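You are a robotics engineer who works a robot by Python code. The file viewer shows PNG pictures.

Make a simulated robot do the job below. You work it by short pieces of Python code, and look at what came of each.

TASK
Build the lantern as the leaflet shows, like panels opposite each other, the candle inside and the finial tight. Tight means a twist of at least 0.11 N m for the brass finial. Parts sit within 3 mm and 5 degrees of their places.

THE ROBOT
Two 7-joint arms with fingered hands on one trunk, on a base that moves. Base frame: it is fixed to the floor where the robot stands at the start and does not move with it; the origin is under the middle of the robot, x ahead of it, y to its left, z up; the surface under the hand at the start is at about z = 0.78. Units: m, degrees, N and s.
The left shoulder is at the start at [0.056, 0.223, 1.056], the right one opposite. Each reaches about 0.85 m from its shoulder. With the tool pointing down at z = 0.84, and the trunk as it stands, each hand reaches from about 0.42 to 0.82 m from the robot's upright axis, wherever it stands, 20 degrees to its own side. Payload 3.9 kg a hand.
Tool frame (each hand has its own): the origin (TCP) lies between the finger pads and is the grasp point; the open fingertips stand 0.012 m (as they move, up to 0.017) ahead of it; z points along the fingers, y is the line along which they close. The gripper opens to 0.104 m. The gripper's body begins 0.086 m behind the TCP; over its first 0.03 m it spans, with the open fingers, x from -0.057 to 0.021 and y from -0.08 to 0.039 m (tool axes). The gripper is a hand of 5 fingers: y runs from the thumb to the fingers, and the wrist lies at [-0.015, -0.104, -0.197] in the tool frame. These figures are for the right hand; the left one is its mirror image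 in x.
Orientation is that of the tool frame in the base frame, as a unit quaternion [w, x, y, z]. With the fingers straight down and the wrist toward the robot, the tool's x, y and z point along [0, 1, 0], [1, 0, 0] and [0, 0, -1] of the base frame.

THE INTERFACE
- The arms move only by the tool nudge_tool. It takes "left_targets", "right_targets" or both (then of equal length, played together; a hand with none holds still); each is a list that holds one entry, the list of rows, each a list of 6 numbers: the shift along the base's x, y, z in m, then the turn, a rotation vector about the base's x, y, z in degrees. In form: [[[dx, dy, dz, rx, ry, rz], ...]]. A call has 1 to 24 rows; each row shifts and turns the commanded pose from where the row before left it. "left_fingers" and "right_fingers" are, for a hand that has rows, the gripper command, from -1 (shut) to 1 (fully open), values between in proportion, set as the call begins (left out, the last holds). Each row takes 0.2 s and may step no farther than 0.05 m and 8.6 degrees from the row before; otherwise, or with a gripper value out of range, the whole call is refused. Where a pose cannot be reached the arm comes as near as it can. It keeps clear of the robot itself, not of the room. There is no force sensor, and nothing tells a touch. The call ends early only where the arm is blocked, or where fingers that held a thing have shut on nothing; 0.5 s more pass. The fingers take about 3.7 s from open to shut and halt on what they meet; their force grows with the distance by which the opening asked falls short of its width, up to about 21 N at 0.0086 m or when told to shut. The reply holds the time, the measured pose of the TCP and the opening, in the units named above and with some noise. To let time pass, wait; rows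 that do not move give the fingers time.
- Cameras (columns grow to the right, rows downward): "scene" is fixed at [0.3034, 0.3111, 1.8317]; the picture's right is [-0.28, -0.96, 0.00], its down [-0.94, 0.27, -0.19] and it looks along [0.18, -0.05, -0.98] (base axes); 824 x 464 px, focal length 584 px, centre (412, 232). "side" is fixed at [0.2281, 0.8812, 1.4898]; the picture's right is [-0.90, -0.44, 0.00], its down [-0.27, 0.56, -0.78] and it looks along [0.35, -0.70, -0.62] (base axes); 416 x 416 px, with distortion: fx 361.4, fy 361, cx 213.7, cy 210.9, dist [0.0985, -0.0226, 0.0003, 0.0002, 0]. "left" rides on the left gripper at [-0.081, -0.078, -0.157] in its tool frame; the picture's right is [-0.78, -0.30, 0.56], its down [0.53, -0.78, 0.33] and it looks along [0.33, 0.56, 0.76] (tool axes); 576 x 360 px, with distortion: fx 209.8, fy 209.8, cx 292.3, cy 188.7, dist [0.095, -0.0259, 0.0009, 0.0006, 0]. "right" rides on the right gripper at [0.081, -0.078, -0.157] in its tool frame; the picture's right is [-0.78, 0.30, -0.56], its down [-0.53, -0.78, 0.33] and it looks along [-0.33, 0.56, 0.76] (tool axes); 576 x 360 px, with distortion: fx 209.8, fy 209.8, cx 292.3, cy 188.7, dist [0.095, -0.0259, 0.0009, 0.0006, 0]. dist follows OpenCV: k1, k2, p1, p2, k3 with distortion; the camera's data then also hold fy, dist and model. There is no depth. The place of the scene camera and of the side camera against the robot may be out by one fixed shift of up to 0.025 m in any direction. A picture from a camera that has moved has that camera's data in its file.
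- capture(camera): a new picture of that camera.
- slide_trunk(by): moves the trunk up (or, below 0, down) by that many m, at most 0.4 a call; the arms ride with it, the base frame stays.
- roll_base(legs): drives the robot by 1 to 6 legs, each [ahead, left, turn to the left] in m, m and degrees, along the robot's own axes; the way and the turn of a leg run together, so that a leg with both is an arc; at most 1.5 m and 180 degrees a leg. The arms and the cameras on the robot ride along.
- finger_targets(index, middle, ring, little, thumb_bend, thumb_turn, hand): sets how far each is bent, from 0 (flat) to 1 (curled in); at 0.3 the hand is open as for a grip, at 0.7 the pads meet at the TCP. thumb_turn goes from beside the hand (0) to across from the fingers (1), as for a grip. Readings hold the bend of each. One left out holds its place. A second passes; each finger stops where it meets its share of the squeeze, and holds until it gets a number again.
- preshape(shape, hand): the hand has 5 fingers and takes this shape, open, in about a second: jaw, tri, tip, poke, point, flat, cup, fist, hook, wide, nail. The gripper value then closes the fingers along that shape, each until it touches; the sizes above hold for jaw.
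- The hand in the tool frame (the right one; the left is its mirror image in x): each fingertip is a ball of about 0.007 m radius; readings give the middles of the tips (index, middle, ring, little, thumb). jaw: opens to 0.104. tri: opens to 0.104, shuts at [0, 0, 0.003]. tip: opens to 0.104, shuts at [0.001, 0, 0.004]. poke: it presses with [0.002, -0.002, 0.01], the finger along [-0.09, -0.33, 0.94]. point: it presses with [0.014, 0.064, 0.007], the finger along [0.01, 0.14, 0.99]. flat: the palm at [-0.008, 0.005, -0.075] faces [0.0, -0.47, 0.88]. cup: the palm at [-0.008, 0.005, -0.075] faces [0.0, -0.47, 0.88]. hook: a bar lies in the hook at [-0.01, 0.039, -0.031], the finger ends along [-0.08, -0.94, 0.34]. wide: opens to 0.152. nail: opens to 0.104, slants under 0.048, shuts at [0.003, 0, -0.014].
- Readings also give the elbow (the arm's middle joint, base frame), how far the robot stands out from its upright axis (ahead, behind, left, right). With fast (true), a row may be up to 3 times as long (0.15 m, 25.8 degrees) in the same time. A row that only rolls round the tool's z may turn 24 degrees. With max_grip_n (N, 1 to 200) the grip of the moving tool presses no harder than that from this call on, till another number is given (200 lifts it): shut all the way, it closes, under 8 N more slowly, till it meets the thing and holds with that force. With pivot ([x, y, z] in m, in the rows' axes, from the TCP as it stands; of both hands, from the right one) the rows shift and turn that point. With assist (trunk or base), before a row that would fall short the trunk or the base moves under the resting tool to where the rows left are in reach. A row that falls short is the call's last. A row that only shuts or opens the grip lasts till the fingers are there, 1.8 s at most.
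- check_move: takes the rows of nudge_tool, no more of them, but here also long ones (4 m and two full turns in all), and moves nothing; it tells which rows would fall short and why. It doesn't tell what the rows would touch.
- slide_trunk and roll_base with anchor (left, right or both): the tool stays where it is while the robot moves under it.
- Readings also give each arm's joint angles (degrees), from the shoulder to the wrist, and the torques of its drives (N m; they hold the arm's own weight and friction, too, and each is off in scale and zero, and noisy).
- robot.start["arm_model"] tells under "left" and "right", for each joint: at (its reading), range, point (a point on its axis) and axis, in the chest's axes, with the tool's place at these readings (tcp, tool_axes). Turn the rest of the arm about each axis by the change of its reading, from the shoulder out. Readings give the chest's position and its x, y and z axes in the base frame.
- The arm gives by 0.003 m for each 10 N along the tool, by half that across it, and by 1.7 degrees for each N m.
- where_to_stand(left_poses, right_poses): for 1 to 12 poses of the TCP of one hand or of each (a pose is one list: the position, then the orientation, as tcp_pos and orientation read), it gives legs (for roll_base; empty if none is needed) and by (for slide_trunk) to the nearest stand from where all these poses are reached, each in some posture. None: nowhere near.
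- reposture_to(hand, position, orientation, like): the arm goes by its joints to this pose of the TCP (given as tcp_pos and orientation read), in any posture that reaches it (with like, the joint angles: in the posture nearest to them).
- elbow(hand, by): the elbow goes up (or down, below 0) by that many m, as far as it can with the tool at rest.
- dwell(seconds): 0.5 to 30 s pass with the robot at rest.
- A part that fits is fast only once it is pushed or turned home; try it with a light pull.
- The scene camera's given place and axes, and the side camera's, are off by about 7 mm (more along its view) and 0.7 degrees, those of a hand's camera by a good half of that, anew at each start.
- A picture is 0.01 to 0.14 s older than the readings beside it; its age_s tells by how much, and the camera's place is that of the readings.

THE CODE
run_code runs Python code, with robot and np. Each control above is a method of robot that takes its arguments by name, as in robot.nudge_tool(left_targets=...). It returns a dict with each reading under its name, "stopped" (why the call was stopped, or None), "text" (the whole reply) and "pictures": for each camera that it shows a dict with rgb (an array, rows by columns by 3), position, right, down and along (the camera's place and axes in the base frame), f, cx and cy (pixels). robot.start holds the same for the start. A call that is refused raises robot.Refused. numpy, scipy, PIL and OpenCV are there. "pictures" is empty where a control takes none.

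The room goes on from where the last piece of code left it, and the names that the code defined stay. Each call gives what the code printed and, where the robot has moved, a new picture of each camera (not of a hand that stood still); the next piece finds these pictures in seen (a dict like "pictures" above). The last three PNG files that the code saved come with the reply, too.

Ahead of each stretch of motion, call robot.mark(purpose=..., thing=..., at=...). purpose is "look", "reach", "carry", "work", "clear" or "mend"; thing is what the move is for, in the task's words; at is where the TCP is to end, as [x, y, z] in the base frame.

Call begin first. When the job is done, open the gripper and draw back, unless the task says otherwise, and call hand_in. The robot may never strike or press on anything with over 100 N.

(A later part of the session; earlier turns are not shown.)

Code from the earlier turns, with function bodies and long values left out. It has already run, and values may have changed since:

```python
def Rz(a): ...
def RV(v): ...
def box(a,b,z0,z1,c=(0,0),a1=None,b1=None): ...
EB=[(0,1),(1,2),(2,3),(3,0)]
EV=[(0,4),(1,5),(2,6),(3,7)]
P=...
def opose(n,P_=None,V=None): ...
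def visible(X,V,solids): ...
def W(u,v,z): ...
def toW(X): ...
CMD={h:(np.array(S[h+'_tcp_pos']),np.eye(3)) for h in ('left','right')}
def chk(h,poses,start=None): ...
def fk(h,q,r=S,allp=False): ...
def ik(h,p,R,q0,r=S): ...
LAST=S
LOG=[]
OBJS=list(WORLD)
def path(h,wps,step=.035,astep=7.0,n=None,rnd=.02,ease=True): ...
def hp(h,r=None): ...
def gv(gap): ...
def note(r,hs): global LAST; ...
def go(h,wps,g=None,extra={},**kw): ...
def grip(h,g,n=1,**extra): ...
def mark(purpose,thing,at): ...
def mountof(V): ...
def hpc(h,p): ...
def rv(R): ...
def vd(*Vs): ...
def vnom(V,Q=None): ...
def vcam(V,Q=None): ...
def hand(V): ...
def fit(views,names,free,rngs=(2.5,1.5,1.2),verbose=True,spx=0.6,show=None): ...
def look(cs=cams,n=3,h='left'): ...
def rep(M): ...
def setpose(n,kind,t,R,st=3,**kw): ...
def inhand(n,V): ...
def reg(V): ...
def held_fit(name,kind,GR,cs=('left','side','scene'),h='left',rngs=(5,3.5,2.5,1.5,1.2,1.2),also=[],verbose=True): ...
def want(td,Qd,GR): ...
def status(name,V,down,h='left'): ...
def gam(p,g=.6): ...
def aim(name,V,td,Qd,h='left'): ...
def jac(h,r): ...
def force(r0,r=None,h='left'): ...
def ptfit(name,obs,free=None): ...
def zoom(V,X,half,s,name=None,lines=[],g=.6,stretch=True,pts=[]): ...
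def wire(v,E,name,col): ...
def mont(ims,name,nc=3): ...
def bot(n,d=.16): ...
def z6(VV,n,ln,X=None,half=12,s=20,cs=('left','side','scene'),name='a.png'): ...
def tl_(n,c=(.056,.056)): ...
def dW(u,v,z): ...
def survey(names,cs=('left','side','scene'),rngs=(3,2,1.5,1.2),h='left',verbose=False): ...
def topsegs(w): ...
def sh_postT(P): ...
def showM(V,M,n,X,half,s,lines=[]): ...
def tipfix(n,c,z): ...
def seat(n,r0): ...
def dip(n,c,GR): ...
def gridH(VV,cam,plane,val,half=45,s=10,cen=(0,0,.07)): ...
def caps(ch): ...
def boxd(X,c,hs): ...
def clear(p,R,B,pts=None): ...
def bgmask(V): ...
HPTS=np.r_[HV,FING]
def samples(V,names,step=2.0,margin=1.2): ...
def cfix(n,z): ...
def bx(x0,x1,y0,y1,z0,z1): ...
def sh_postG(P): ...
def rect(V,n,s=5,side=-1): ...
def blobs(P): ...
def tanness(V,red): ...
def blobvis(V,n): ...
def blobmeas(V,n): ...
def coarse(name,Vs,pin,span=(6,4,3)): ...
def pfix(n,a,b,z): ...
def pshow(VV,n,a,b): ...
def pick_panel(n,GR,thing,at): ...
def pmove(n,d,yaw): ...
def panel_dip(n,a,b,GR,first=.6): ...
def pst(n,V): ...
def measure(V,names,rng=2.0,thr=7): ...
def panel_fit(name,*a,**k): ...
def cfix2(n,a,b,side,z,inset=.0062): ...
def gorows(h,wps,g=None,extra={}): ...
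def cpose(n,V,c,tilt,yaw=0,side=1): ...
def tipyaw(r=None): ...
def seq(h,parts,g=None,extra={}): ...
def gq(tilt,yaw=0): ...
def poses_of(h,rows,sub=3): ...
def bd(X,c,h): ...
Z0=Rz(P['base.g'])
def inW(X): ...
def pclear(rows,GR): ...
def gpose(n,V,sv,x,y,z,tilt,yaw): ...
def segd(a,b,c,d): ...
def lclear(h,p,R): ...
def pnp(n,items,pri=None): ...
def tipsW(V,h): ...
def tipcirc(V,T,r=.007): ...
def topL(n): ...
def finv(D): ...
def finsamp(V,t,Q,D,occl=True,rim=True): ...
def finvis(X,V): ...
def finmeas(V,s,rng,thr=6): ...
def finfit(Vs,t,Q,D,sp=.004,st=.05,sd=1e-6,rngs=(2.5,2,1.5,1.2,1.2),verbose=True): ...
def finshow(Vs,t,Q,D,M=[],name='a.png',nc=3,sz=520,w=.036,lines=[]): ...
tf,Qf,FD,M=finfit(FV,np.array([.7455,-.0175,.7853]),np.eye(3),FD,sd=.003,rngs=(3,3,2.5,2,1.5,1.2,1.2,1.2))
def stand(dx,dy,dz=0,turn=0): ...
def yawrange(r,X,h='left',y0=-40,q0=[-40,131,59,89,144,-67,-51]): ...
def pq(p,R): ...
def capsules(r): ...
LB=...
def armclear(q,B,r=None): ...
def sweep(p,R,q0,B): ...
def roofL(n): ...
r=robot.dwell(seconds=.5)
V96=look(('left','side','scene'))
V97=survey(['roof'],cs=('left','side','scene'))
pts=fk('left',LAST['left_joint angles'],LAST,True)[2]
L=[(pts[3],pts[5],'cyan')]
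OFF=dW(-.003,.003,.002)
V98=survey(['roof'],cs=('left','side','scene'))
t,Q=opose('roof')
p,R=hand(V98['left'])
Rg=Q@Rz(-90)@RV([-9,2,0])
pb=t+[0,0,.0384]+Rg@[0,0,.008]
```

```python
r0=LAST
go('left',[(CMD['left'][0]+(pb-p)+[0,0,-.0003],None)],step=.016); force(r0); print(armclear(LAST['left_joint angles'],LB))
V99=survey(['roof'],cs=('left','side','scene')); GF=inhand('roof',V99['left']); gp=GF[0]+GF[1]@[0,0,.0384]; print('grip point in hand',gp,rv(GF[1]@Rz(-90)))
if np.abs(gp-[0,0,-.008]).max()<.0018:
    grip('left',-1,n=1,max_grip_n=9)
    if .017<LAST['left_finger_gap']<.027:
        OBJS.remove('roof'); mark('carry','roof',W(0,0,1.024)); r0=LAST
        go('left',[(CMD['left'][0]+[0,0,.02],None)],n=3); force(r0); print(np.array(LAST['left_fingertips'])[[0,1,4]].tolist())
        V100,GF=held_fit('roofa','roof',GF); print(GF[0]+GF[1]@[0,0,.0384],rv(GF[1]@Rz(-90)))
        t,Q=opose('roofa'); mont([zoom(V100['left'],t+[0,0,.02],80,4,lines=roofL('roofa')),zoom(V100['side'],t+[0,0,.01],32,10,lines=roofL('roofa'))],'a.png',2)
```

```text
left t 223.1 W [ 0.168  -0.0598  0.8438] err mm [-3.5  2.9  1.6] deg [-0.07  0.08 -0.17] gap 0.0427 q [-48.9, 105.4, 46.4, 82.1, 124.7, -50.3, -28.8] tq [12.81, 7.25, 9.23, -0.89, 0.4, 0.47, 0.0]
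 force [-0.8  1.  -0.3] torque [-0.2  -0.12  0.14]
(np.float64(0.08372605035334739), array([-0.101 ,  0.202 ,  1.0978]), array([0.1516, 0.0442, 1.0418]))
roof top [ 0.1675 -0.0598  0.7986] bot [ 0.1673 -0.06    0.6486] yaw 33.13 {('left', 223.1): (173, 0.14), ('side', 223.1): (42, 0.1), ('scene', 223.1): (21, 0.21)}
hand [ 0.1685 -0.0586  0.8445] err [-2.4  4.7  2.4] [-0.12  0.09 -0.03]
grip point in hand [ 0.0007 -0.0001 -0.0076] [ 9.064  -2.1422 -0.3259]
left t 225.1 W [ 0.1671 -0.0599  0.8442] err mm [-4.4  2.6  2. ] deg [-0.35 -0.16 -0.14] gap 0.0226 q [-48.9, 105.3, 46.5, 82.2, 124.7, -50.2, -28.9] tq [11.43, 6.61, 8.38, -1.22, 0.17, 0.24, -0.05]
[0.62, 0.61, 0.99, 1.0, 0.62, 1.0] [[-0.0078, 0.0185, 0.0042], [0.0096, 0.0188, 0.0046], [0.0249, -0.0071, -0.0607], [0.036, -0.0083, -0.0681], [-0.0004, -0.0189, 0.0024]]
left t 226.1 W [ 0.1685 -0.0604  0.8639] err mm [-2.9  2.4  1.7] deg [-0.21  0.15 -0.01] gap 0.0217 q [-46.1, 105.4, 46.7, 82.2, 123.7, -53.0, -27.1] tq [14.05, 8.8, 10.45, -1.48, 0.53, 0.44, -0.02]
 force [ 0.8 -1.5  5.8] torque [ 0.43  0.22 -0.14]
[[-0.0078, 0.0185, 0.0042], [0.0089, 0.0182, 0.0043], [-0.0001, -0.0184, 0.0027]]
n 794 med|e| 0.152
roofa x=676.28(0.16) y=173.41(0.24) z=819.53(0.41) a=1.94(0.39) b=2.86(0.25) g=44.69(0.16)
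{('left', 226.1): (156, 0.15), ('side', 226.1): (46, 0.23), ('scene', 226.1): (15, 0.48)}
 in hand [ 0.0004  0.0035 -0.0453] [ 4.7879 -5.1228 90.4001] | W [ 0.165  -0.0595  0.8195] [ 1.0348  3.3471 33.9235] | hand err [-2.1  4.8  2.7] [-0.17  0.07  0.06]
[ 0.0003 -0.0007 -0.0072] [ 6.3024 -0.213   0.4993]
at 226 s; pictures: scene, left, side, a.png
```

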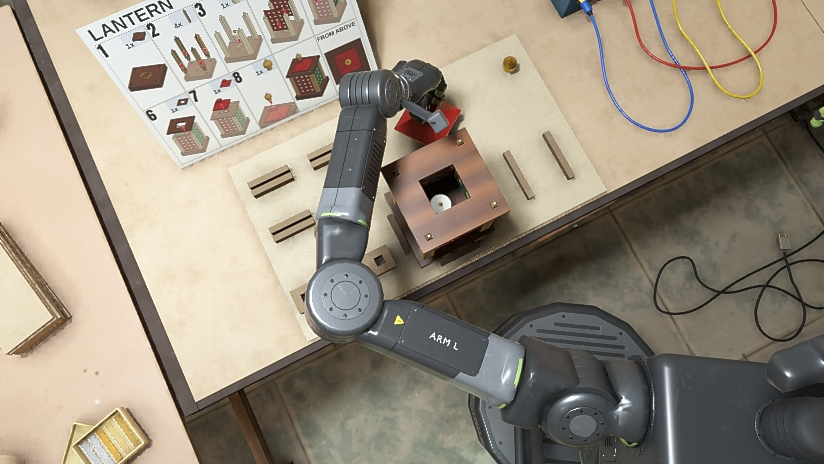

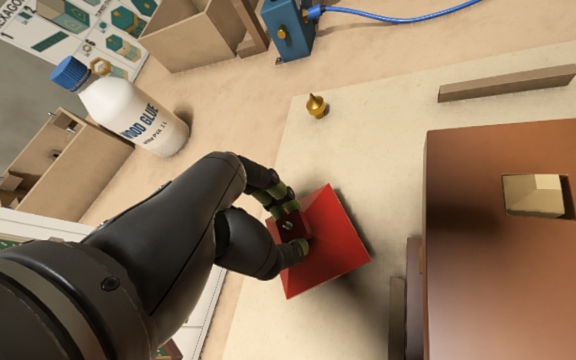

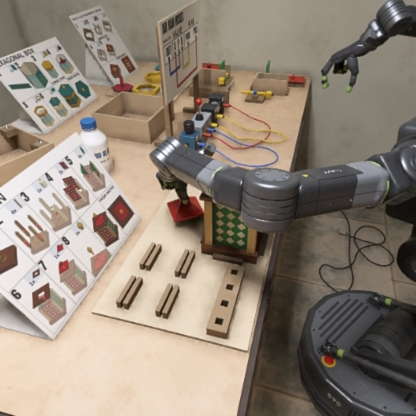

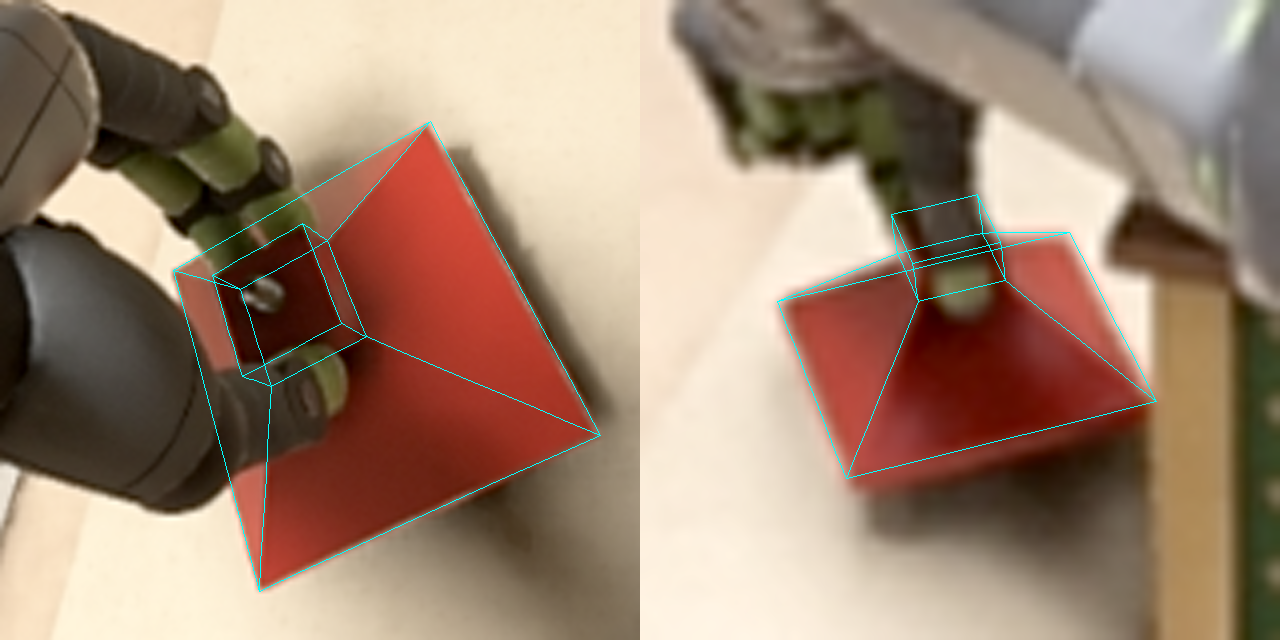

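```python
tt_,Qt=opose('top'); Qd=Rz(P['top.g']); OFF=dW(-.0025,.004,.0023)
p1,R1=want(tt_+[0,0,.0135+.006],Qd,GF); p1=p1-OFF; p0,R0=CMD['left']
Rm=RV(rv(R1@R0.T)*.6)@R0
wps=[(np.r_[(p0+dW(-.008,.004,0))[:2],1.056],Rm),(np.r_[p1[:2],1.054],R1),(p1,R1)]
rows,end=path('left',wps,step=.03); c=robot.check_move(left_targets=[rows]); print(len(rows),c['text'][:60])
RP=np.array([[x,y,-.006] for x in np.linspace(-.046,.046,11) for y in np.linspace(-.046,.046,11)]+[[x,y,-.0135] for x in np.linspace(-.03,.03,7) for y in np.linspace(-.03,.03,7)])
cl=[round(1000*min(boxd(inW((RP@GF[1].T+GF[0])@R.T+p+OFF),c_,h).min() for c_,h in LB)) for p,R in poses_of('left',rows,2)]; print(cl)
if c['text'].startswith('every row') and min(cl[:-3])>10:
    go('left',wps,step=.03); print(np.array(LAST['left_fingertips'])[[0,1,4]].tolist())
    V101,GF=held_fit('roofb','roof',GF); t,Q=opose('roofb'); print(Z0.T@(t-tt_))
    mont([zoom(V101['left'],t+[0,0,.02],120,3,lines=roofL('roofb')+topL('top')),zoom(V101['scene'],t,72,5,lines=roofL('roofb')+topL('top')),zoom(V101['side'],t+[0,0,.01],45,8,lines=roofL('roofb'))],'a.png',3)
```

```text
14 every row is in reach
left fingertips at the last pose, as n
[34, 34, 34, 34, 34, 34, 34, 34, 35, 31, 26, 26, 29, 37, 34, 33, 27, 24, 19, 19, 19, 19, 21, 24, 20, 17, 11, 6]
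left t 229.3 W [-0.002   0.0006  1.0397] err mm [-6.   2.8  3.9] deg [-0.05 -0.11  0.36] gap 0.0216 q [-12.8, 89.0, 56.9, 99.9, 125.9, -99.4, -32.9] tq [8.01, 13.85, 8.31, -0.63, 0.62, 0.46, 0.09]
[[-0.0078, 0.0185, 0.0042], [0.0089, 0.0182, 0.0043], [-0.0001, -0.0184, 0.0027]]
n 839 med|e| 0.145
roofb x=502.72(0.15) y=202.53(0.16) z=993.37(0.44) a=-0.58(0.40) b=-0.38(0.32) g=11.48(0.17)
{('left', 229.3): (141, 0.2), ('side', 229.3): (9, 0.17), ('scene', 229.3): (61, 0.15)}
 in hand [ 0.0002  0.004  -0.0451] [ 4.6448 -5.8706 90.7973] | W [-0.0001  0.0015  0.9934] [-0.582  -0.3803  0.7255] | hand err [-2.4  4.9  2.9] [-0.04 -0.    0.32]
[0.0006 0.001  0.0202]
at 229 s; pictures: scene, left, side
```

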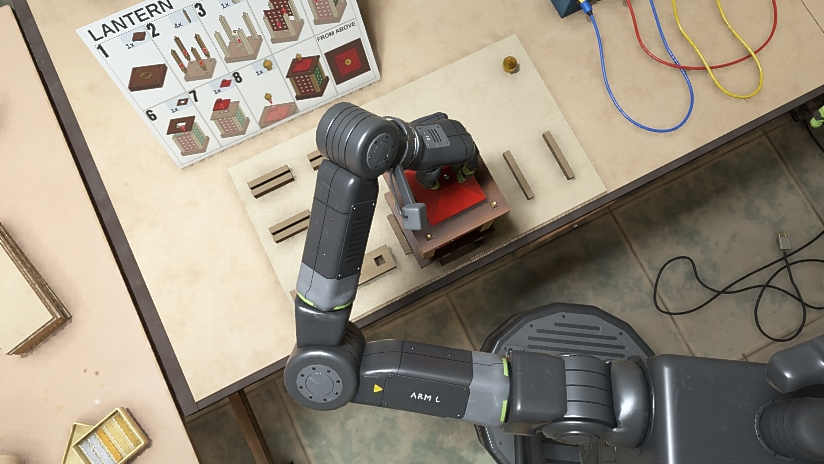

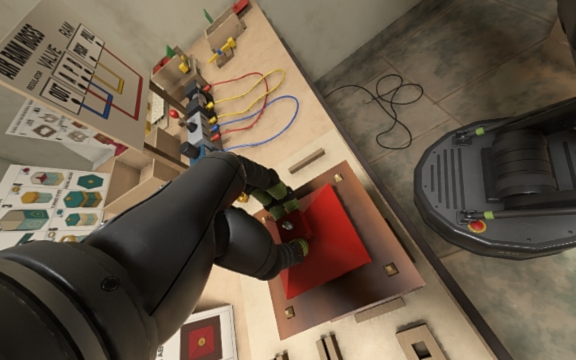

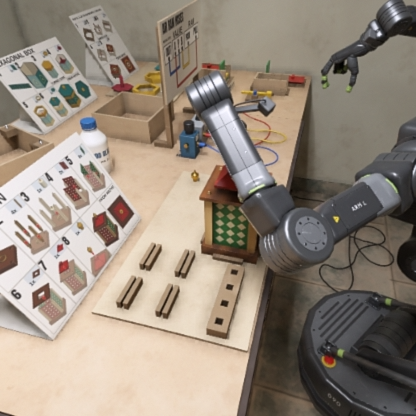

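```python
V=V101['left']; r0=LAST
gorows('left',[aim('roofb',V,tt_+[0,0,.0155],Qd)+(2,)])
V102,GF=held_fit('roofc','roof',GF,also=['top']); t,Q=opose('roofc'); tt_=opose('top')[0]; print(Z0.T@(t+Q@[0,0,-.0135]-tt_))
mont([zoom(V102['left'],t+[0,0,.02],120,3,lines=roofL('roofc')+topL('top')),zoom(V102['scene'],t,72,5,lines=roofL('roofc')+topL('top'))],'a.png',2)
```

```text
left t 230.1 W [-0.0001 -0.0018  1.036 ] err mm [-3.7  2.4  4.9] deg [-0.56  0.1   0.07] gap 0.0216 q [-13.4, 89.3, 56.1, 99.8, 126.4, -99.0, -33.8] tq [7.34, 13.8, 7.94, -0.77, 0.62, 0.44, 0.01]
n 842 med|e| 0.132
roofc x=502.38(0.18) y=200.23(0.20) z=988.24(0.54) a=-0.43(0.41) b=0.13(0.31) g=10.65(0.20)
top x=502.31(0.13) y=201.50(0.12) z=973.33(0.40) a=0.07(0.21) b=-0.08(0.25) g=10.69(0.08)
{('left', 230.1): (143, 0.23), ('side', 230.1): (8, 0.22), ('scene', 230.1): (71, 0.16)}
 in hand [ 0.0005  0.0042 -0.0454] [ 4.7188 -5.956  90.8252] | W [-0.0009 -0.0007  0.9882] [-0.4256  0.1256 -0.1036] | hand err [-2.6  4.3  2.8] [-0.46  0.22  0.21]
[-0.0002 -0.0014  0.0014]
at 230 s; pictures: scene, left, side, a.png
```

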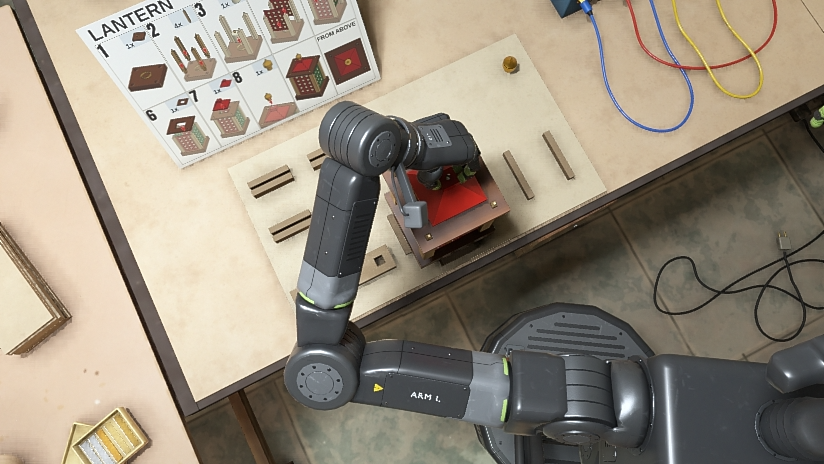

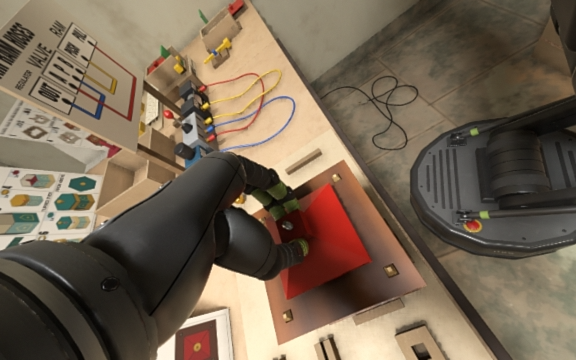

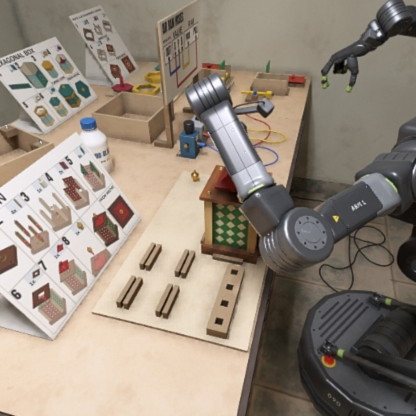

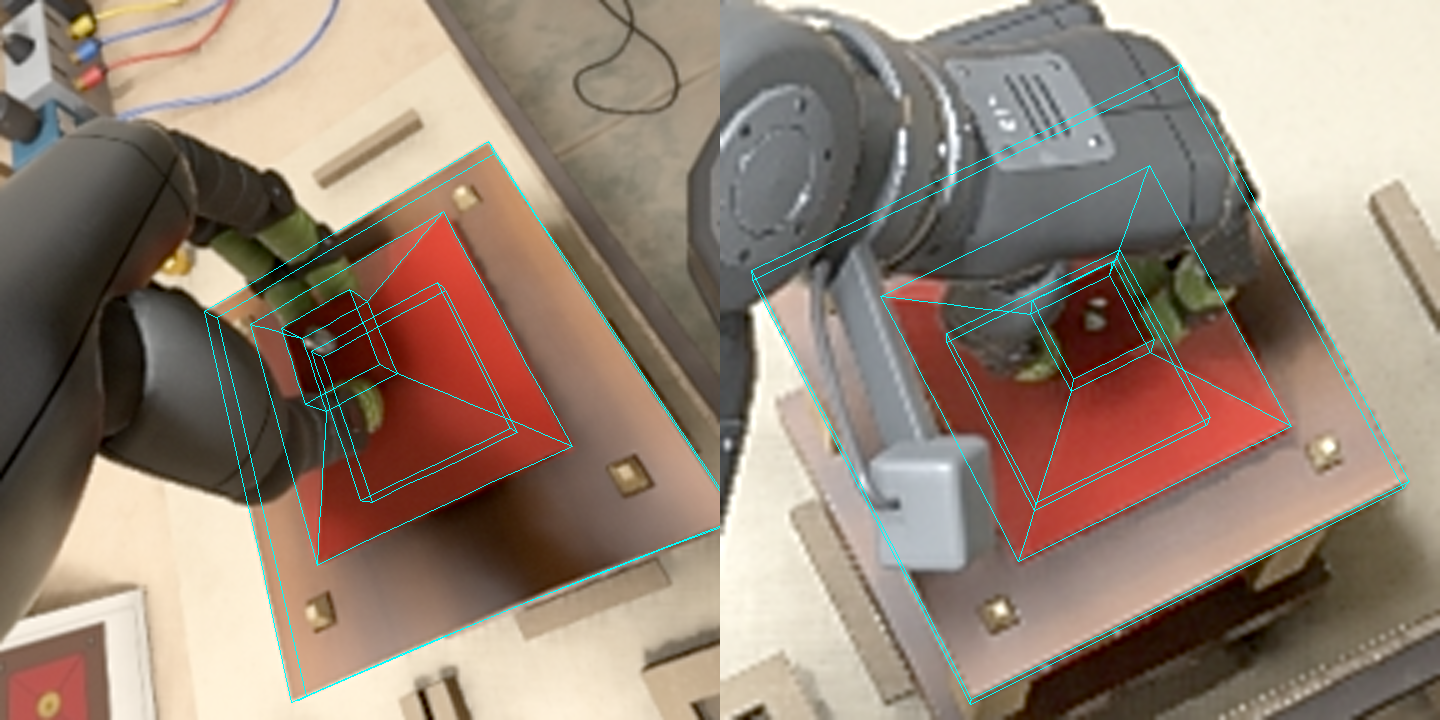

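```python
r0=LAST; p=CMD['left'][0]
gorows('left',[(p+dW(.0002,.0011,-.0005),None,2),(p+dW(.0002,.0011,-.0045),None,2)]); force(r0)
V103,GF=held_fit('roofd','roof',GF,also=['top']); t,Q=opose('roofd'); tt_=opose('top')[0]; print(Z0.T@(t+Q@[0,0,-.0135]-tt_))
```

```text
left t 231.3 W [ 0.001  -0.0008  1.0305] err mm [-2.8  2.5  3.9] deg [-0.45  0.22  0.18] gap 0.0216 q [-13.5, 89.0, 55.7, 99.7, 126.1, -98.9, -34.4] tq [7.64, 13.19, 8.14, -0.34, 0.49, 0.54, 0.06]
 force [-1.2  0.  -0.7] torque [-0.08 -0.3   0.25]
n 879 med|e| 0.153
roofd x=503.36(0.20) y=201.58(0.19) z=984.67(0.56) a=0.54(0.43) b=-0.05(0.34) g=9.99(0.20)
top x=503.16(0.12) y=201.42(0.13) z=973.61(0.39) a=0.18(0.21) b=0.07(0.24) g=10.43(0.08)
{('left', 231.3): (126, 0.22), ('side', 231.3): (8, 0.14), ('scene', 231.3): (72, 0.31)}
 in hand [ 0.0003  0.0041 -0.045 ] [ 5.5241 -5.289  90.36  ] | W [0.0003 0.0005 0.9847] [ 0.5393 -0.0579 -0.758 ] | hand err [-1.6  4.2  3.3] [-0.4   0.14  0.08]
[ 0.0002  0.0002 -0.0024]
at 231 s; pictures: scene, left, side
```

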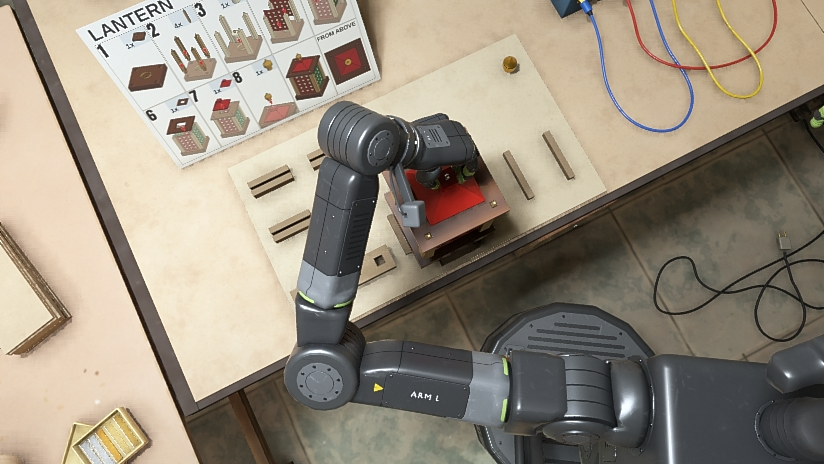

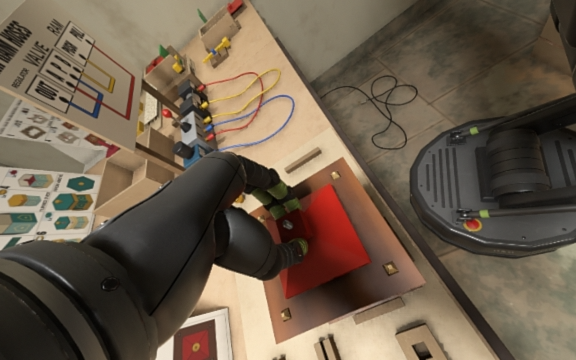

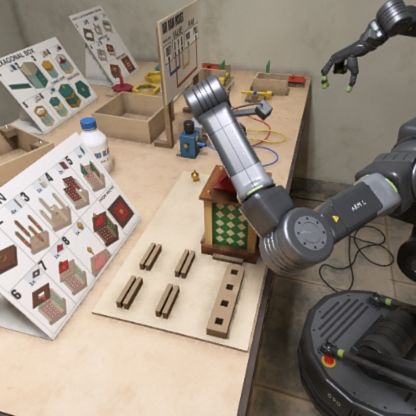

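```python
p,R=CMD['left']
gorows('left',[(p+dW(-.0004,0,-.0072),Rz(.4)@R,3)]); force(r0)
V104,GF=held_fit('roofe','roof',GF,also=['top']); t,Q=opose('roofe'); tt_=opose('top')[0]; print(Z0.T@(t-tt_))
Lr=roofL('roofe')+wire(box(.092,.092,-.006,0),EB+EV,'roofe','lime')
mont([zoom(V104['side'],t,36,10,lines=Lr),zoom(V104['side'],t,36,10)],'a.png',2)
```

```text
left t 232.4 W [-0.0011 -0.0005  1.0245] err mm [-4.5  2.4  5.1] deg [-0.38 -0.11  0.36] gap 0.0221 q [-13.4, 88.0, 55.6, 100.8, 125.1, -98.4, -33.9] tq [5.57, 11.85, 5.48, 0.34, 0.24, -0.01, -0.06]
 force [-2.  -0.7 -8.7] torque [-0.17 -0.16  0.09]
n 841 med|e| 0.138
roofe x=502.77(0.21) y=201.42(0.18) z=980.50(0.56) a=0.10(0.45) b=-0.38(0.41) g=10.62(0.19)
top x=502.31(0.12) y=201.18(0.12) z=973.70(0.39) a=0.06(0.21) b=-0.04(0.24) g=10.69(0.07)
{('left', 232.4): (127, 0.25), ('side', 232.4): (8, 0.18), ('scene', 232.4): (54, 0.25)}
 in hand [ 0.0004  0.0042 -0.0448] [ 5.26   -5.6745 90.3412] | W [-0.0003  0.0004  0.9805] [ 0.1042 -0.3851 -0.1329] | hand err [-2.2  4.3  6.1] [-0.42 -0.12  0.29]
[0.0005 0.0002 0.0068]
at 232 s; pictures: scene, left, side, a.png
```

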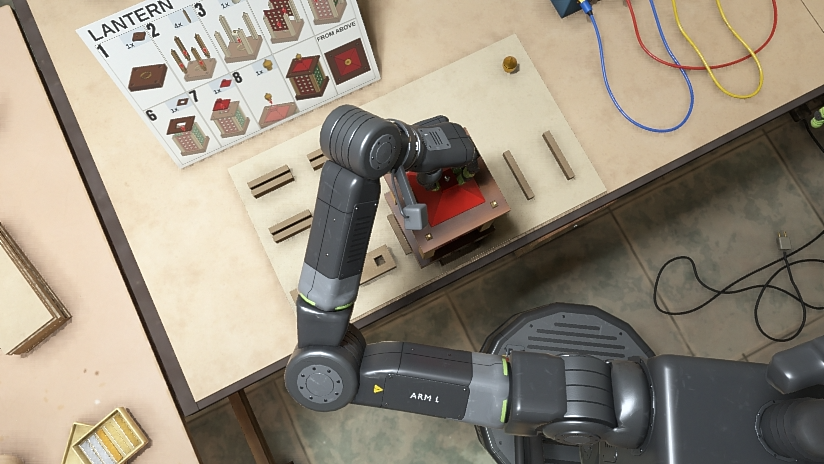

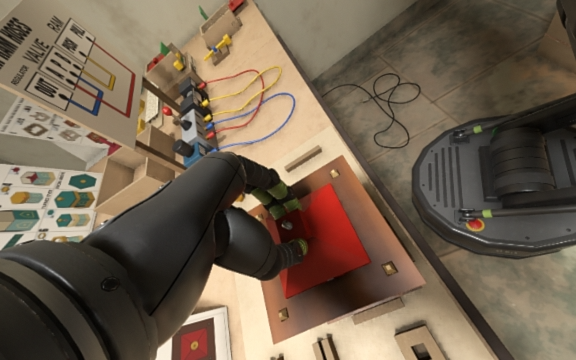

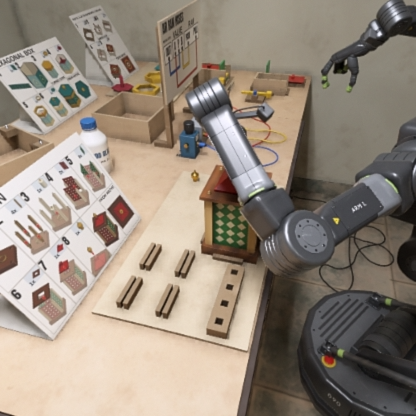

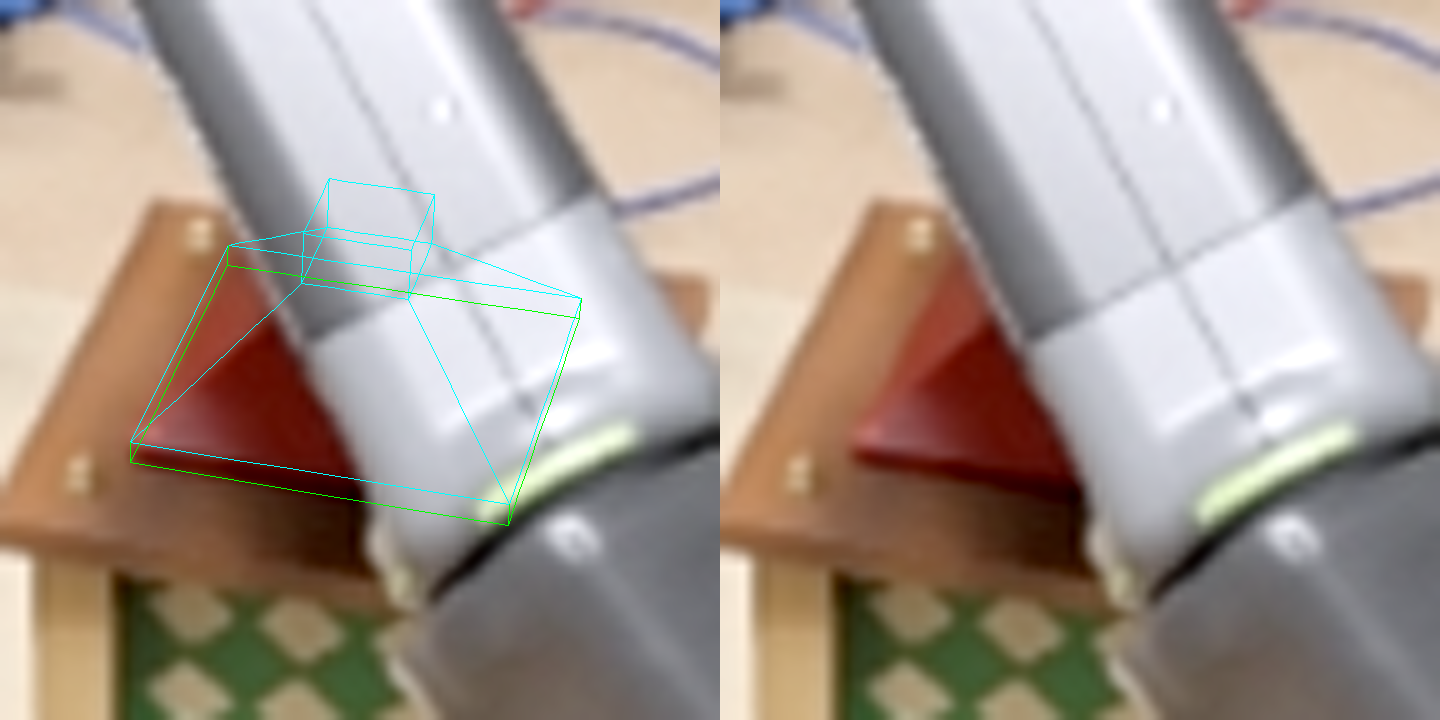

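```python
t,Q=opose('roofe'); setpose('roof','roof',t,Q,st=.5,sp=.002,sg=1)
RB=[(np.array([0,0,z]),np.array([w,w,.004])) for z,w in((.978,.046),(.986,.041),(.994,.032),(1.002,.024),(1.02,.013),(1.030,.003))]
def armclear2(q,B,r=None):
    pts=fk('left',q,r or LAST,True)[2]; sh,el,wr=pts[1],pts[3],pts[5]; ax=np.cross(el-sh,wr-el); ax/=np.linalg.norm(ax); ax*=-np.sign(ax[2]); s=np.linspace(0,1,30)[:,None]
    D=lambda X:np.min([boxd(inW(X),c,h) for c,h in B],0)
    a=(wr-el)/np.linalg.norm(wr-el); b=np.cross(ax,a); w=np.linspace(0,2*np.pi,24)[:,None]
    disc=np.concatenate([el+ax*.075+rr*(a*np.cos(w)+b*np.sin(w)) for rr in (0,.026,.052)])
    return np.round(1000*np.array([(D(sh+(el-sh)*s+ax*.01)-.05).min(),D(disc).min(),(D(el+(wr-el)*s+ax*.018*(1-s))-.045).min()]))
def armclear(q,B,r=None):
    pts=fk('left',q,r or LAST,True)[2]; return armclear2(q,B,r),toW(pts[3])
pf=tf+[0,0,.0208+.008]
for y in (20,10,0,-10):
    print('finial',y); sweep(pf,Rz(y),np.array([-60,135,47,82,80,-36,52.]),LB+RB)
    r=chk('left',[(CMD['left'][0]+[0,0,.04],CMD['left'][1]),(W(.19,-.24,1.0),y),(pf,y)])
def stand2(dx,dy,dz,tn):
    r=dict(LAST); o=np.r_[LAST['robot x, y, heading'][:2],0]; r['chest position']=o+Rz(tn)@(np.array(LAST['chest position'])-o)+[dx,dy,dz]; r['chest axes']=(Rz(tn)@np.array(LAST['chest axes']).T).T; return r
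for st in [(0,0,.06,0),(-.015,0,.1,0),(0,0,.1,0)]:
    r=stand2(*st)
    for y in (10,-10):
        q,e=ik('left',pf,Rz(y),np.array([-60,135,50,82,80,-36,52.]),r); print(st,y,np.round(q),round(e,1),armclear(q,LB+RB,r))
```

```text
finial 20
   [-63. 145.  50.  80.  70. -63.  96.] [42. 15. 29.] [-0.0289 -0.0066  1.1312]
every row is in reach
left fingertips at the last pose, as now bent (base frame): [[0.762, -0.012, 0.812], [0.757, 0.005, 0.812], [0.73, 0.012, 0.882], [0.724, 0.023, 0.887], [0.726, -0.016, 0.813]]
finial 10
   [-62. 142.  50.  83.  69. -57.  88.] [43. 11. 23.] [-0.0297  0.0106  1.1314]
every row is in reach
left fingertips at the last pose, as now bent (base frame): [[0.762, -0.015, 0.812], [0.76, 0.002, 0.812], [0.734, 0.014, 0.882], [0.73, 0.026, 0.887], [0.725, -0.013, 0.813]]
finial 0
   [-55. 145.  36.  84.  75. -42.  81.] [76. 44. 46.] [-0.0384  0.0029  1.1632]
   [-62. 139.  50.  84.  69. -50.  78.] [45. 18. 15.] [-0.0308  0.0265  1.1297]
every row is in reach
left fingertips at the last pose, as now bent (base frame): [[0.76, -0.019, 0.812], [0.761, -0.001, 0.812], [0.738, 0.015, 0.882], [0.736, 0.027, 0.887], [0.724, -0.01, 0.813]]
finial -10
   [-54. 143.  35.  84.  78. -35.  69.] [78. 48. 40.] [-0.0393  0.0139  1.1637]
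   [-61. 137.  50.  84.  71. -44.  66.] [48. 23.  8.] [-0.0321  0.0396  1.1274]
every row is in reach
left fingertips at the last pose, as now bent (base frame): [[0.759, -0.022, 0.812], [0.763, -0.004, 0.812], [0.743, 0.016, 0.882], [0.743, 0.028, 0.887], [0.725, -0.007, 0.813]]
(0, 0, 0.06, 0) 10 [-64. 145.  41.  82.  65. -46.  97.] 7.8 (array([92., 59., 62.]), array([-0.027 , -0.0055,  1.1821]))
(0, 0, 0.06, 0) -10 [-64. 142.  40.  81.  68. -34.  76.] 0.0 (array([90., 59., 51.]), array([-0.0271,  0.0101,  1.1793]))
(-0.015, 0, 0.1, 0) 10 [-64. 145.  34.  82.  61. -36. 104.] 33.3 (array([133., 103.,  74.]), array([-0.0414, -0.001 ,  1.2203]))
(-0.015, 0, 0.1, 0) -10 [-64. 145.  30.  80.  61. -23.  87.] 20.9 (array([133., 104.,  62.]), array([-0.0413, -0.0002,  1.2196]))
(0, 0, 0.1, 0) 10 [-64. 145.  34.  84.  60. -38. 105.] 27.0 (array([131., 100.,  77.]), array([-0.0267, -0.0039,  1.2204]))
(0, 0, 0.1, 0) -10 [-64. 145.  31.  82.  59. -25.  89.] 13.7 (array([130., 101.,  65.]), array([-0.0265, -0.0031,  1.2197]))
at 232 s; pictures: scene, side
```

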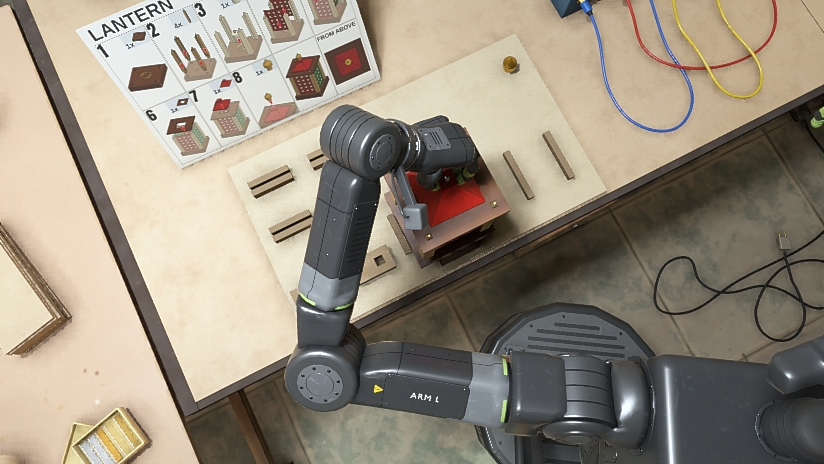

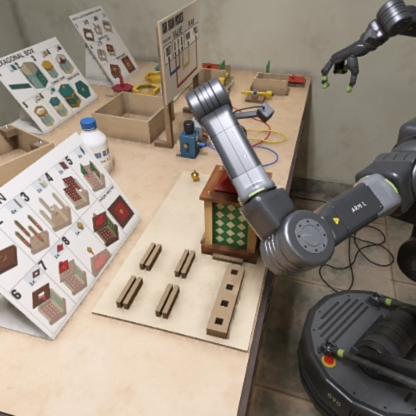

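```python
def track(rows,q=None,h='left'):
    q=np.array(LAST[h+'_joint angles'] if q is None else q,float); out=[]
    for p,R in poses_of(h,rows,1):
        q,e=ik(h,p,R,q,LAST); out.append((p,R,q,e))
    return out
p0=CMD['left'][0]
wps=[(p0+[0,0,.05],None),(W(.185,-.24,1.04),3),(pf-OFF+[0,0,.07],5)]
rows,end=path('left',wps,step=.035,astep=7.5); print(len(rows))
for p,R,q,e in track(rows): print(toW(p),np.round(q),round(e,1),*armclear(q,LB+RB),round(1000*min(boxd(inW(HPTS@R.T+p+OFF),c,h).min() for c,h in LB+RB)))
# how the arm chose its elbow so far: predicted (least change) against real
for a,b in ((-12,-11),(-5,-4)):
    A,B=LOG[a],LOG[b]; print(A['time_s'],B['time_s'],A['left_joint angles'],B['left_joint angles'])
    q=np.array(A['left_joint angles'],float); pa,Ra=fk('left',q,B); pb_,Rb=fk('left',B['left_joint angles'],B)
    for s in np.linspace(.1,1,10): q,e=ik('left',pa+(pb_-pa)*s,RV(rv(Rb@Ra.T)*s)@Ra,q,B)
    print('  pred',np.round(q))
```

```text
18
[ 0.0029 -0.0037  1.0385] [-13.  90.  56.  98. 126. -99. -35.] 0.0 [137. 130. 143.] [-0.1579  0.2557  1.0704] 18
[ 0.0092 -0.0119  1.0677] [-13.  95.  56.  95. 128. -98. -31.] 0.0 [140. 134. 156.] [-0.1518  0.249   1.0935] 33
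[ 0.0254 -0.033   1.0657] [-14.  97.  55.  96. 125. -92. -25.] 0.0 [140. 135. 156.] [-0.148   0.2444  1.1037] 26
[ 0.0417 -0.0541  1.0631] [-15.  99.  54.  97. 121. -86. -18.] 0.0 [141. 136. 157.] [-0.1436  0.2384  1.1153] 33
[ 0.058  -0.0753  1.0605] [-17. 102.  53.  98. 118. -81. -11.] 0.0 [143. 138. 153.] [-0.1384  0.2304  1.1287] 45
[ 0.0743 -0.0964  1.0579] [-18. 106.  52.  98. 114. -76.  -2.] 0.0 [144. 140. 147.] [-0.1323  0.2197  1.1442] 62
[ 0.0906 -0.1175  1.0552] [-20. 110.  51.  98. 110. -71.   7.] 0.0 [147. 143. 143.] [-0.1254  0.2056  1.1614] 72
[ 0.1069 -0.1387  1.0526] [-21. 115.  49.  97. 106. -67.  17.] 0.0 [150. 148. 141.] [-0.1181  0.1875  1.1797] 78
[ 0.1232 -0.1598  1.05  ] [-23. 120.  48.  96. 103. -65.  27.] 0.0 [154. 154. 142.] [-0.1105  0.165   1.1982] 91
[ 0.1395 -0.1809  1.0473] [-26. 126.  47.  93. 100. -63.  36.] 0.0 [159. 156. 144.] [-0.103   0.1378  1.2156] 108
[ 0.1558 -0.2021  1.0447] [-28. 132.  46.  89.  98. -63.  46.] 0.0 [164. 150. 149.] [-0.096   0.1063  1.2303] 130
[ 0.172  -0.2232  1.0421] [-31. 138.  45.  85.  97. -63.  54.] 0.0 [166. 144. 154.] [-0.0897  0.0709  1.241 ] 155
[ 0.1863 -0.2415  1.0253] [-35. 143.  44.  81.  95. -63.  61.] 0.0 [159. 134. 150.] [-0.0822  0.0395  1.2416] 173
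[ 0.1899 -0.2457  0.991 ] [-38. 143.  43.  82.  92. -60.  65.] 0.0 [148. 122. 134.] [-0.0746  0.0341  1.2316] 169
[ 0.1933 -0.2497  0.9566] [-41. 144.  41.  83.  89. -57.  69.] 0.0 [136. 108. 117.] [-0.0668  0.0271  1.2206] 166
[ 0.1967 -0.2537  0.9223] [-44. 144.  40.  83.  86. -54.  73.] 0.0 [123.  93. 101.] [-0.059   0.0182  1.2084] 154
[ 0.1994 -0.2569  0.8948] [-47. 145.  40.  83.  84. -52.  76.] 0.0 [110.  79.  87.] [-0.0524  0.0107  1.1964] 145
[ 0.2008 -0.2585  0.881 ] [-49. 145.  41.  83.  82. -52.  78.] 0.0 [101.  70.  78.] [-0.0484  0.0081  1.1881] 140
213.9 217.8 [-54.4, 133.9, 65.4, 43.6, 140.0, -84.1, -65.9] [-21.9, 92.1, 62.4, 59.1, 110.7, -102.3, -60.4]
  pred [ -26.   92.   67.   59.  110. -102.  -60.]
226.1 229.3 [-46.1, 105.4, 46.7, 82.2, 123.7, -53.0, -27.1] [-12.8, 89.0, 56.9, 99.9, 125.9, -99.4, -32.9]
  pred [-21.  89.  65. 100. 126. -99. -33.]
at 232 s; pictures: none, as the robot has not moved
```

```python
p=CMD['left'][0]+[0,0,.0025]
mark('clear','roof',p+[0,0,.04])
seq('left',[([(p,None)],dict(n=3,ease=False)),([(p+[0,0,.04],None)],dict(step=.02))],g=gv(.046))
OBJS.append('roof')
V105=survey(['top','roof']); print(rv(Z0.T@opose('roof')[1]),Z0.T@(opose('roof')[0]-opose('top')[0]))
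mark('reach','finial',pf)
wps=[(CMD['left'][0]+dW(.012,-.015,.01),None),(W(.185,-.24,1.04),3),(pf-OFF+[0,0,.06],5)]
rows,end=path('left',wps,step=.035,astep=7.5); c=robot.check_move(left_targets=[rows]); print(len(rows),c['text'][:60])
if c['text'].startswith('every row'):
    go('left',wps,step=.035,astep=7.5); print(armclear(LAST['left_joint angles'],LB+RB))
    V106=look(('left','side','scene')); a=finfit([V106['left']],tf,Qf,FD); print(toW(hand(V106['left'])[0]))
    finshow(list(V106.values()),*a)
```

```text
rows 5
left t 235.7 W [ 0.0014 -0.0017  1.0644] err mm [-1.8  1.6  2.5] deg [-0.07  0.14  0.11] gap 0.0459 q [-11.2, 93.2, 56.3, 96.3, 128.6, -100.8, -32.5] tq [8.27, 12.98, 8.24, -0.44, 0.55, 0.37, 0.06]
top top [-0.0008  0.0004  0.9734] bot [-0.0014  0.0005  0.8234] yaw -0.1 {('left', 235.7): (146, 0.07), ('side', 235.7): (37, 0.07), ('scene', 235.7): (87, 0.09)}
roof top [-0.0012  0.0004  0.9806] bot [-0.0015  0.0006  0.8306] yaw -0.72 {('left', 235.7): (153, 0.18), ('side', 235.7): (21, 0.23), ('scene', 235.7): (75, 0.2)}
hand [ 0.0021 -0.0005  1.0642] err [-0.8  3.2  2.3] [-0.15  0.14  0.22]
[ 0.0672  0.1021 -0.7168] [-0.0005  0.0001  0.0072]
18 every row is in reach
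left fingertips at the last pose, as n
left t 240.3 W [ 0.1983 -0.2553  0.874 ] err mm [-3.   2.6  3. ] deg [-0.16 -0.01  0.03] gap 0.0459 q [-51.2, 142.6, 44.4, 84.2, 78.2, -54.1, 78.5] tq [19.7, 2.68, 7.7, -3.28, -0.36, 0.18, -0.03]
(array([90., 58., 66.]), array([-0.0426,  0.0166,  1.1766]))
fin W [ 0.1989 -0.2567  0.787 ] sd [0.4  0.52 1.2 ] tilt [-0.  0.] [0.05 0.05] [('left', 134, 0.1)]
[ 0.201  -0.2549  0.8735]
at 240 s; pictures: scene, left, side, a.png
```

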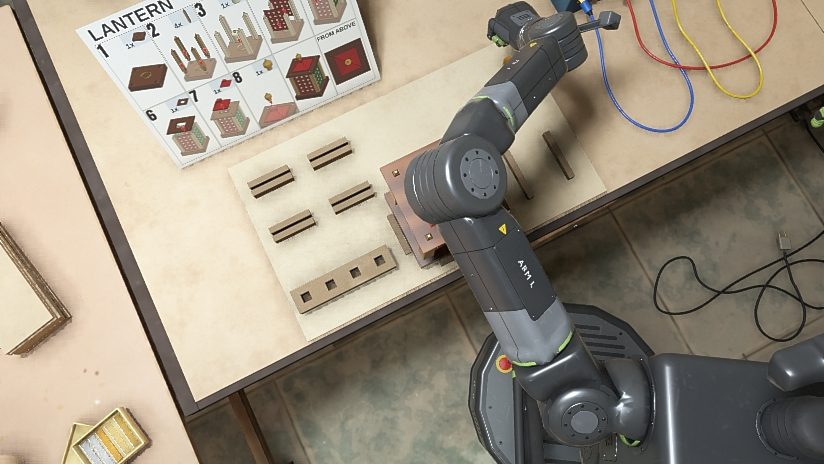

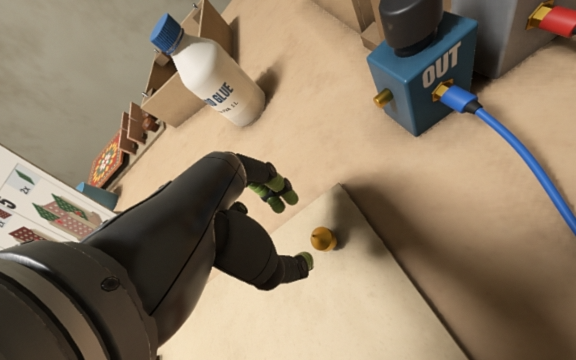

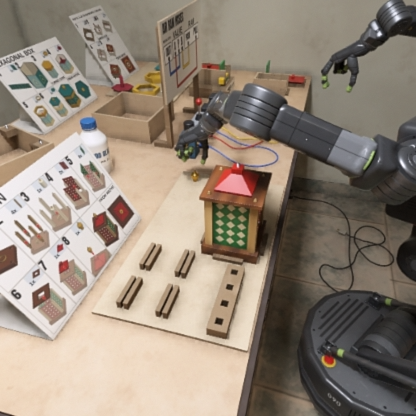

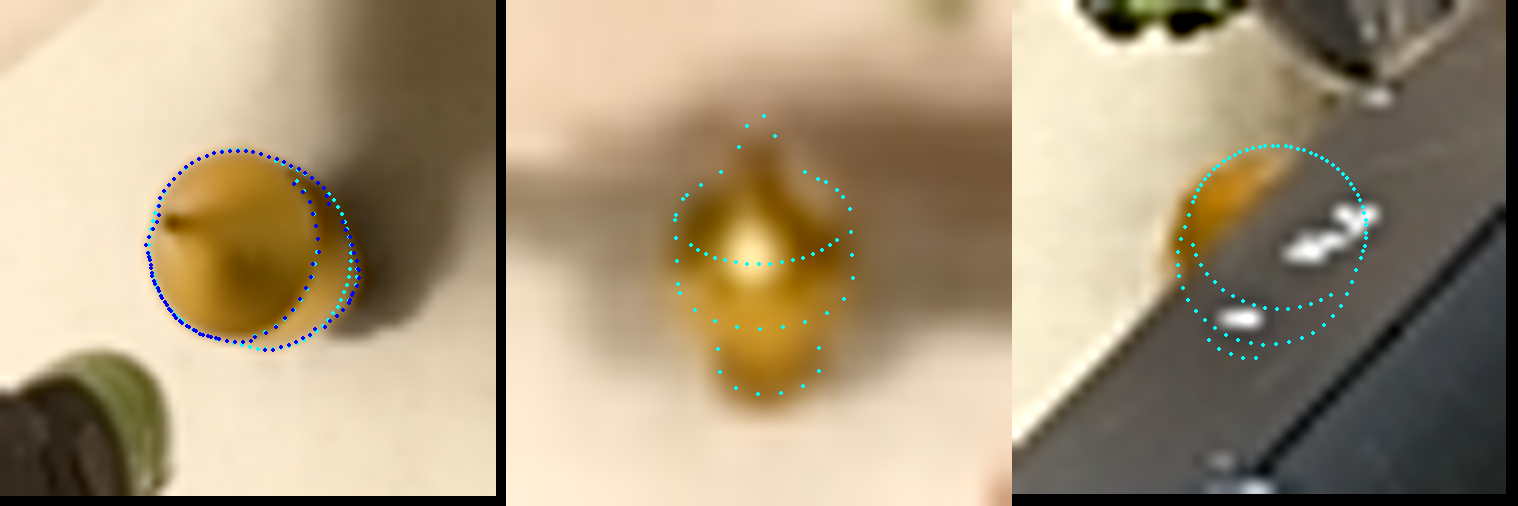

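```python
r0=LAST
go('left',[(CMD['left'][0]+dW(-.0026,-.0012,-.059),None)],step=.018); force(r0); print(armclear(LAST['left_joint angles'],LB+RB))
def finvis(X,V):
    C=vcam(V)['position']; D=C-X; Ln=np.linalg.norm(D,axis=1); ok=visible(X,dict(V,caps=[c for c in V['caps'] if c[2]>.0125]),[])
    p,R=(hand(V) if V['cam']=='left' else V['hands']['left']); T=np.array(V['r']['left_fingertips'])[:,[1,0,2]]*[1,1,-1]
    for i,d,rad in ((0,[.026,-.004,.022],.0088),(1,[.026,0,.022],.0088),(4,[-.017,0,.036],.0100)):
        for s in np.linspace(0,1,8):
            c=p+R@(T[i]+[0,0,-.004]+np.array(d)*s); t=np.clip(np.sum((c-X)*D,1)/Ln**2,0,1); ok&=np.linalg.norm(X+D*t[:,None]-c,axis=1)>rad
    return ok
def finh(V,t,Q):
    p,R=hand(V); G=(R.T@(t-p),R.T@Q); print(' band centre in hand',np.round(1000*(G[0]+G[1]@[0,0,.0208]),1),'axis',np.round(G[1][:2,2]*57.3,1)); return G
V107=look(('left','side','scene')); a=finfit([V107['left']],tf,Qf,FD,sp=.002); GN=finh(V107['left'],*a[:2]); print(toW(hand(V107['left'])[0]))
finshow(list(V107.values()),*a,w=.045)
```

```text
left t 241.8 W [ 0.1947 -0.2579  0.815 ] err mm [-3.8  1.1  3. ] deg [-0.16 -0.01 -0.06] gap 0.0459 q [-56.8, 143.8, 42.3, 84.7, 71.9, -49.7, 85.9] tq [19.87, 2.56, 7.08, -3.06, -0.45, 0.1, 0.08]
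 force [-0.3  0.5 -0.6] torque [-0.12 -0.31  0.09]
(array([65., 32., 41.]), array([-0.0336,  0.0047,  1.1535]))
fin W [ 0.1984 -0.2556  0.7861] sd [0.45 0.49 0.89] tilt [0. 0.] [0.05 0.05] [('left', 118, 0.16)]
 band centre in hand [ 2.2  0.8 -9.2] axis [ 0.1 -0. ]
[ 0.1961 -0.2561  0.8161]
at 242 s; pictures: scene, left, side, a.png
```

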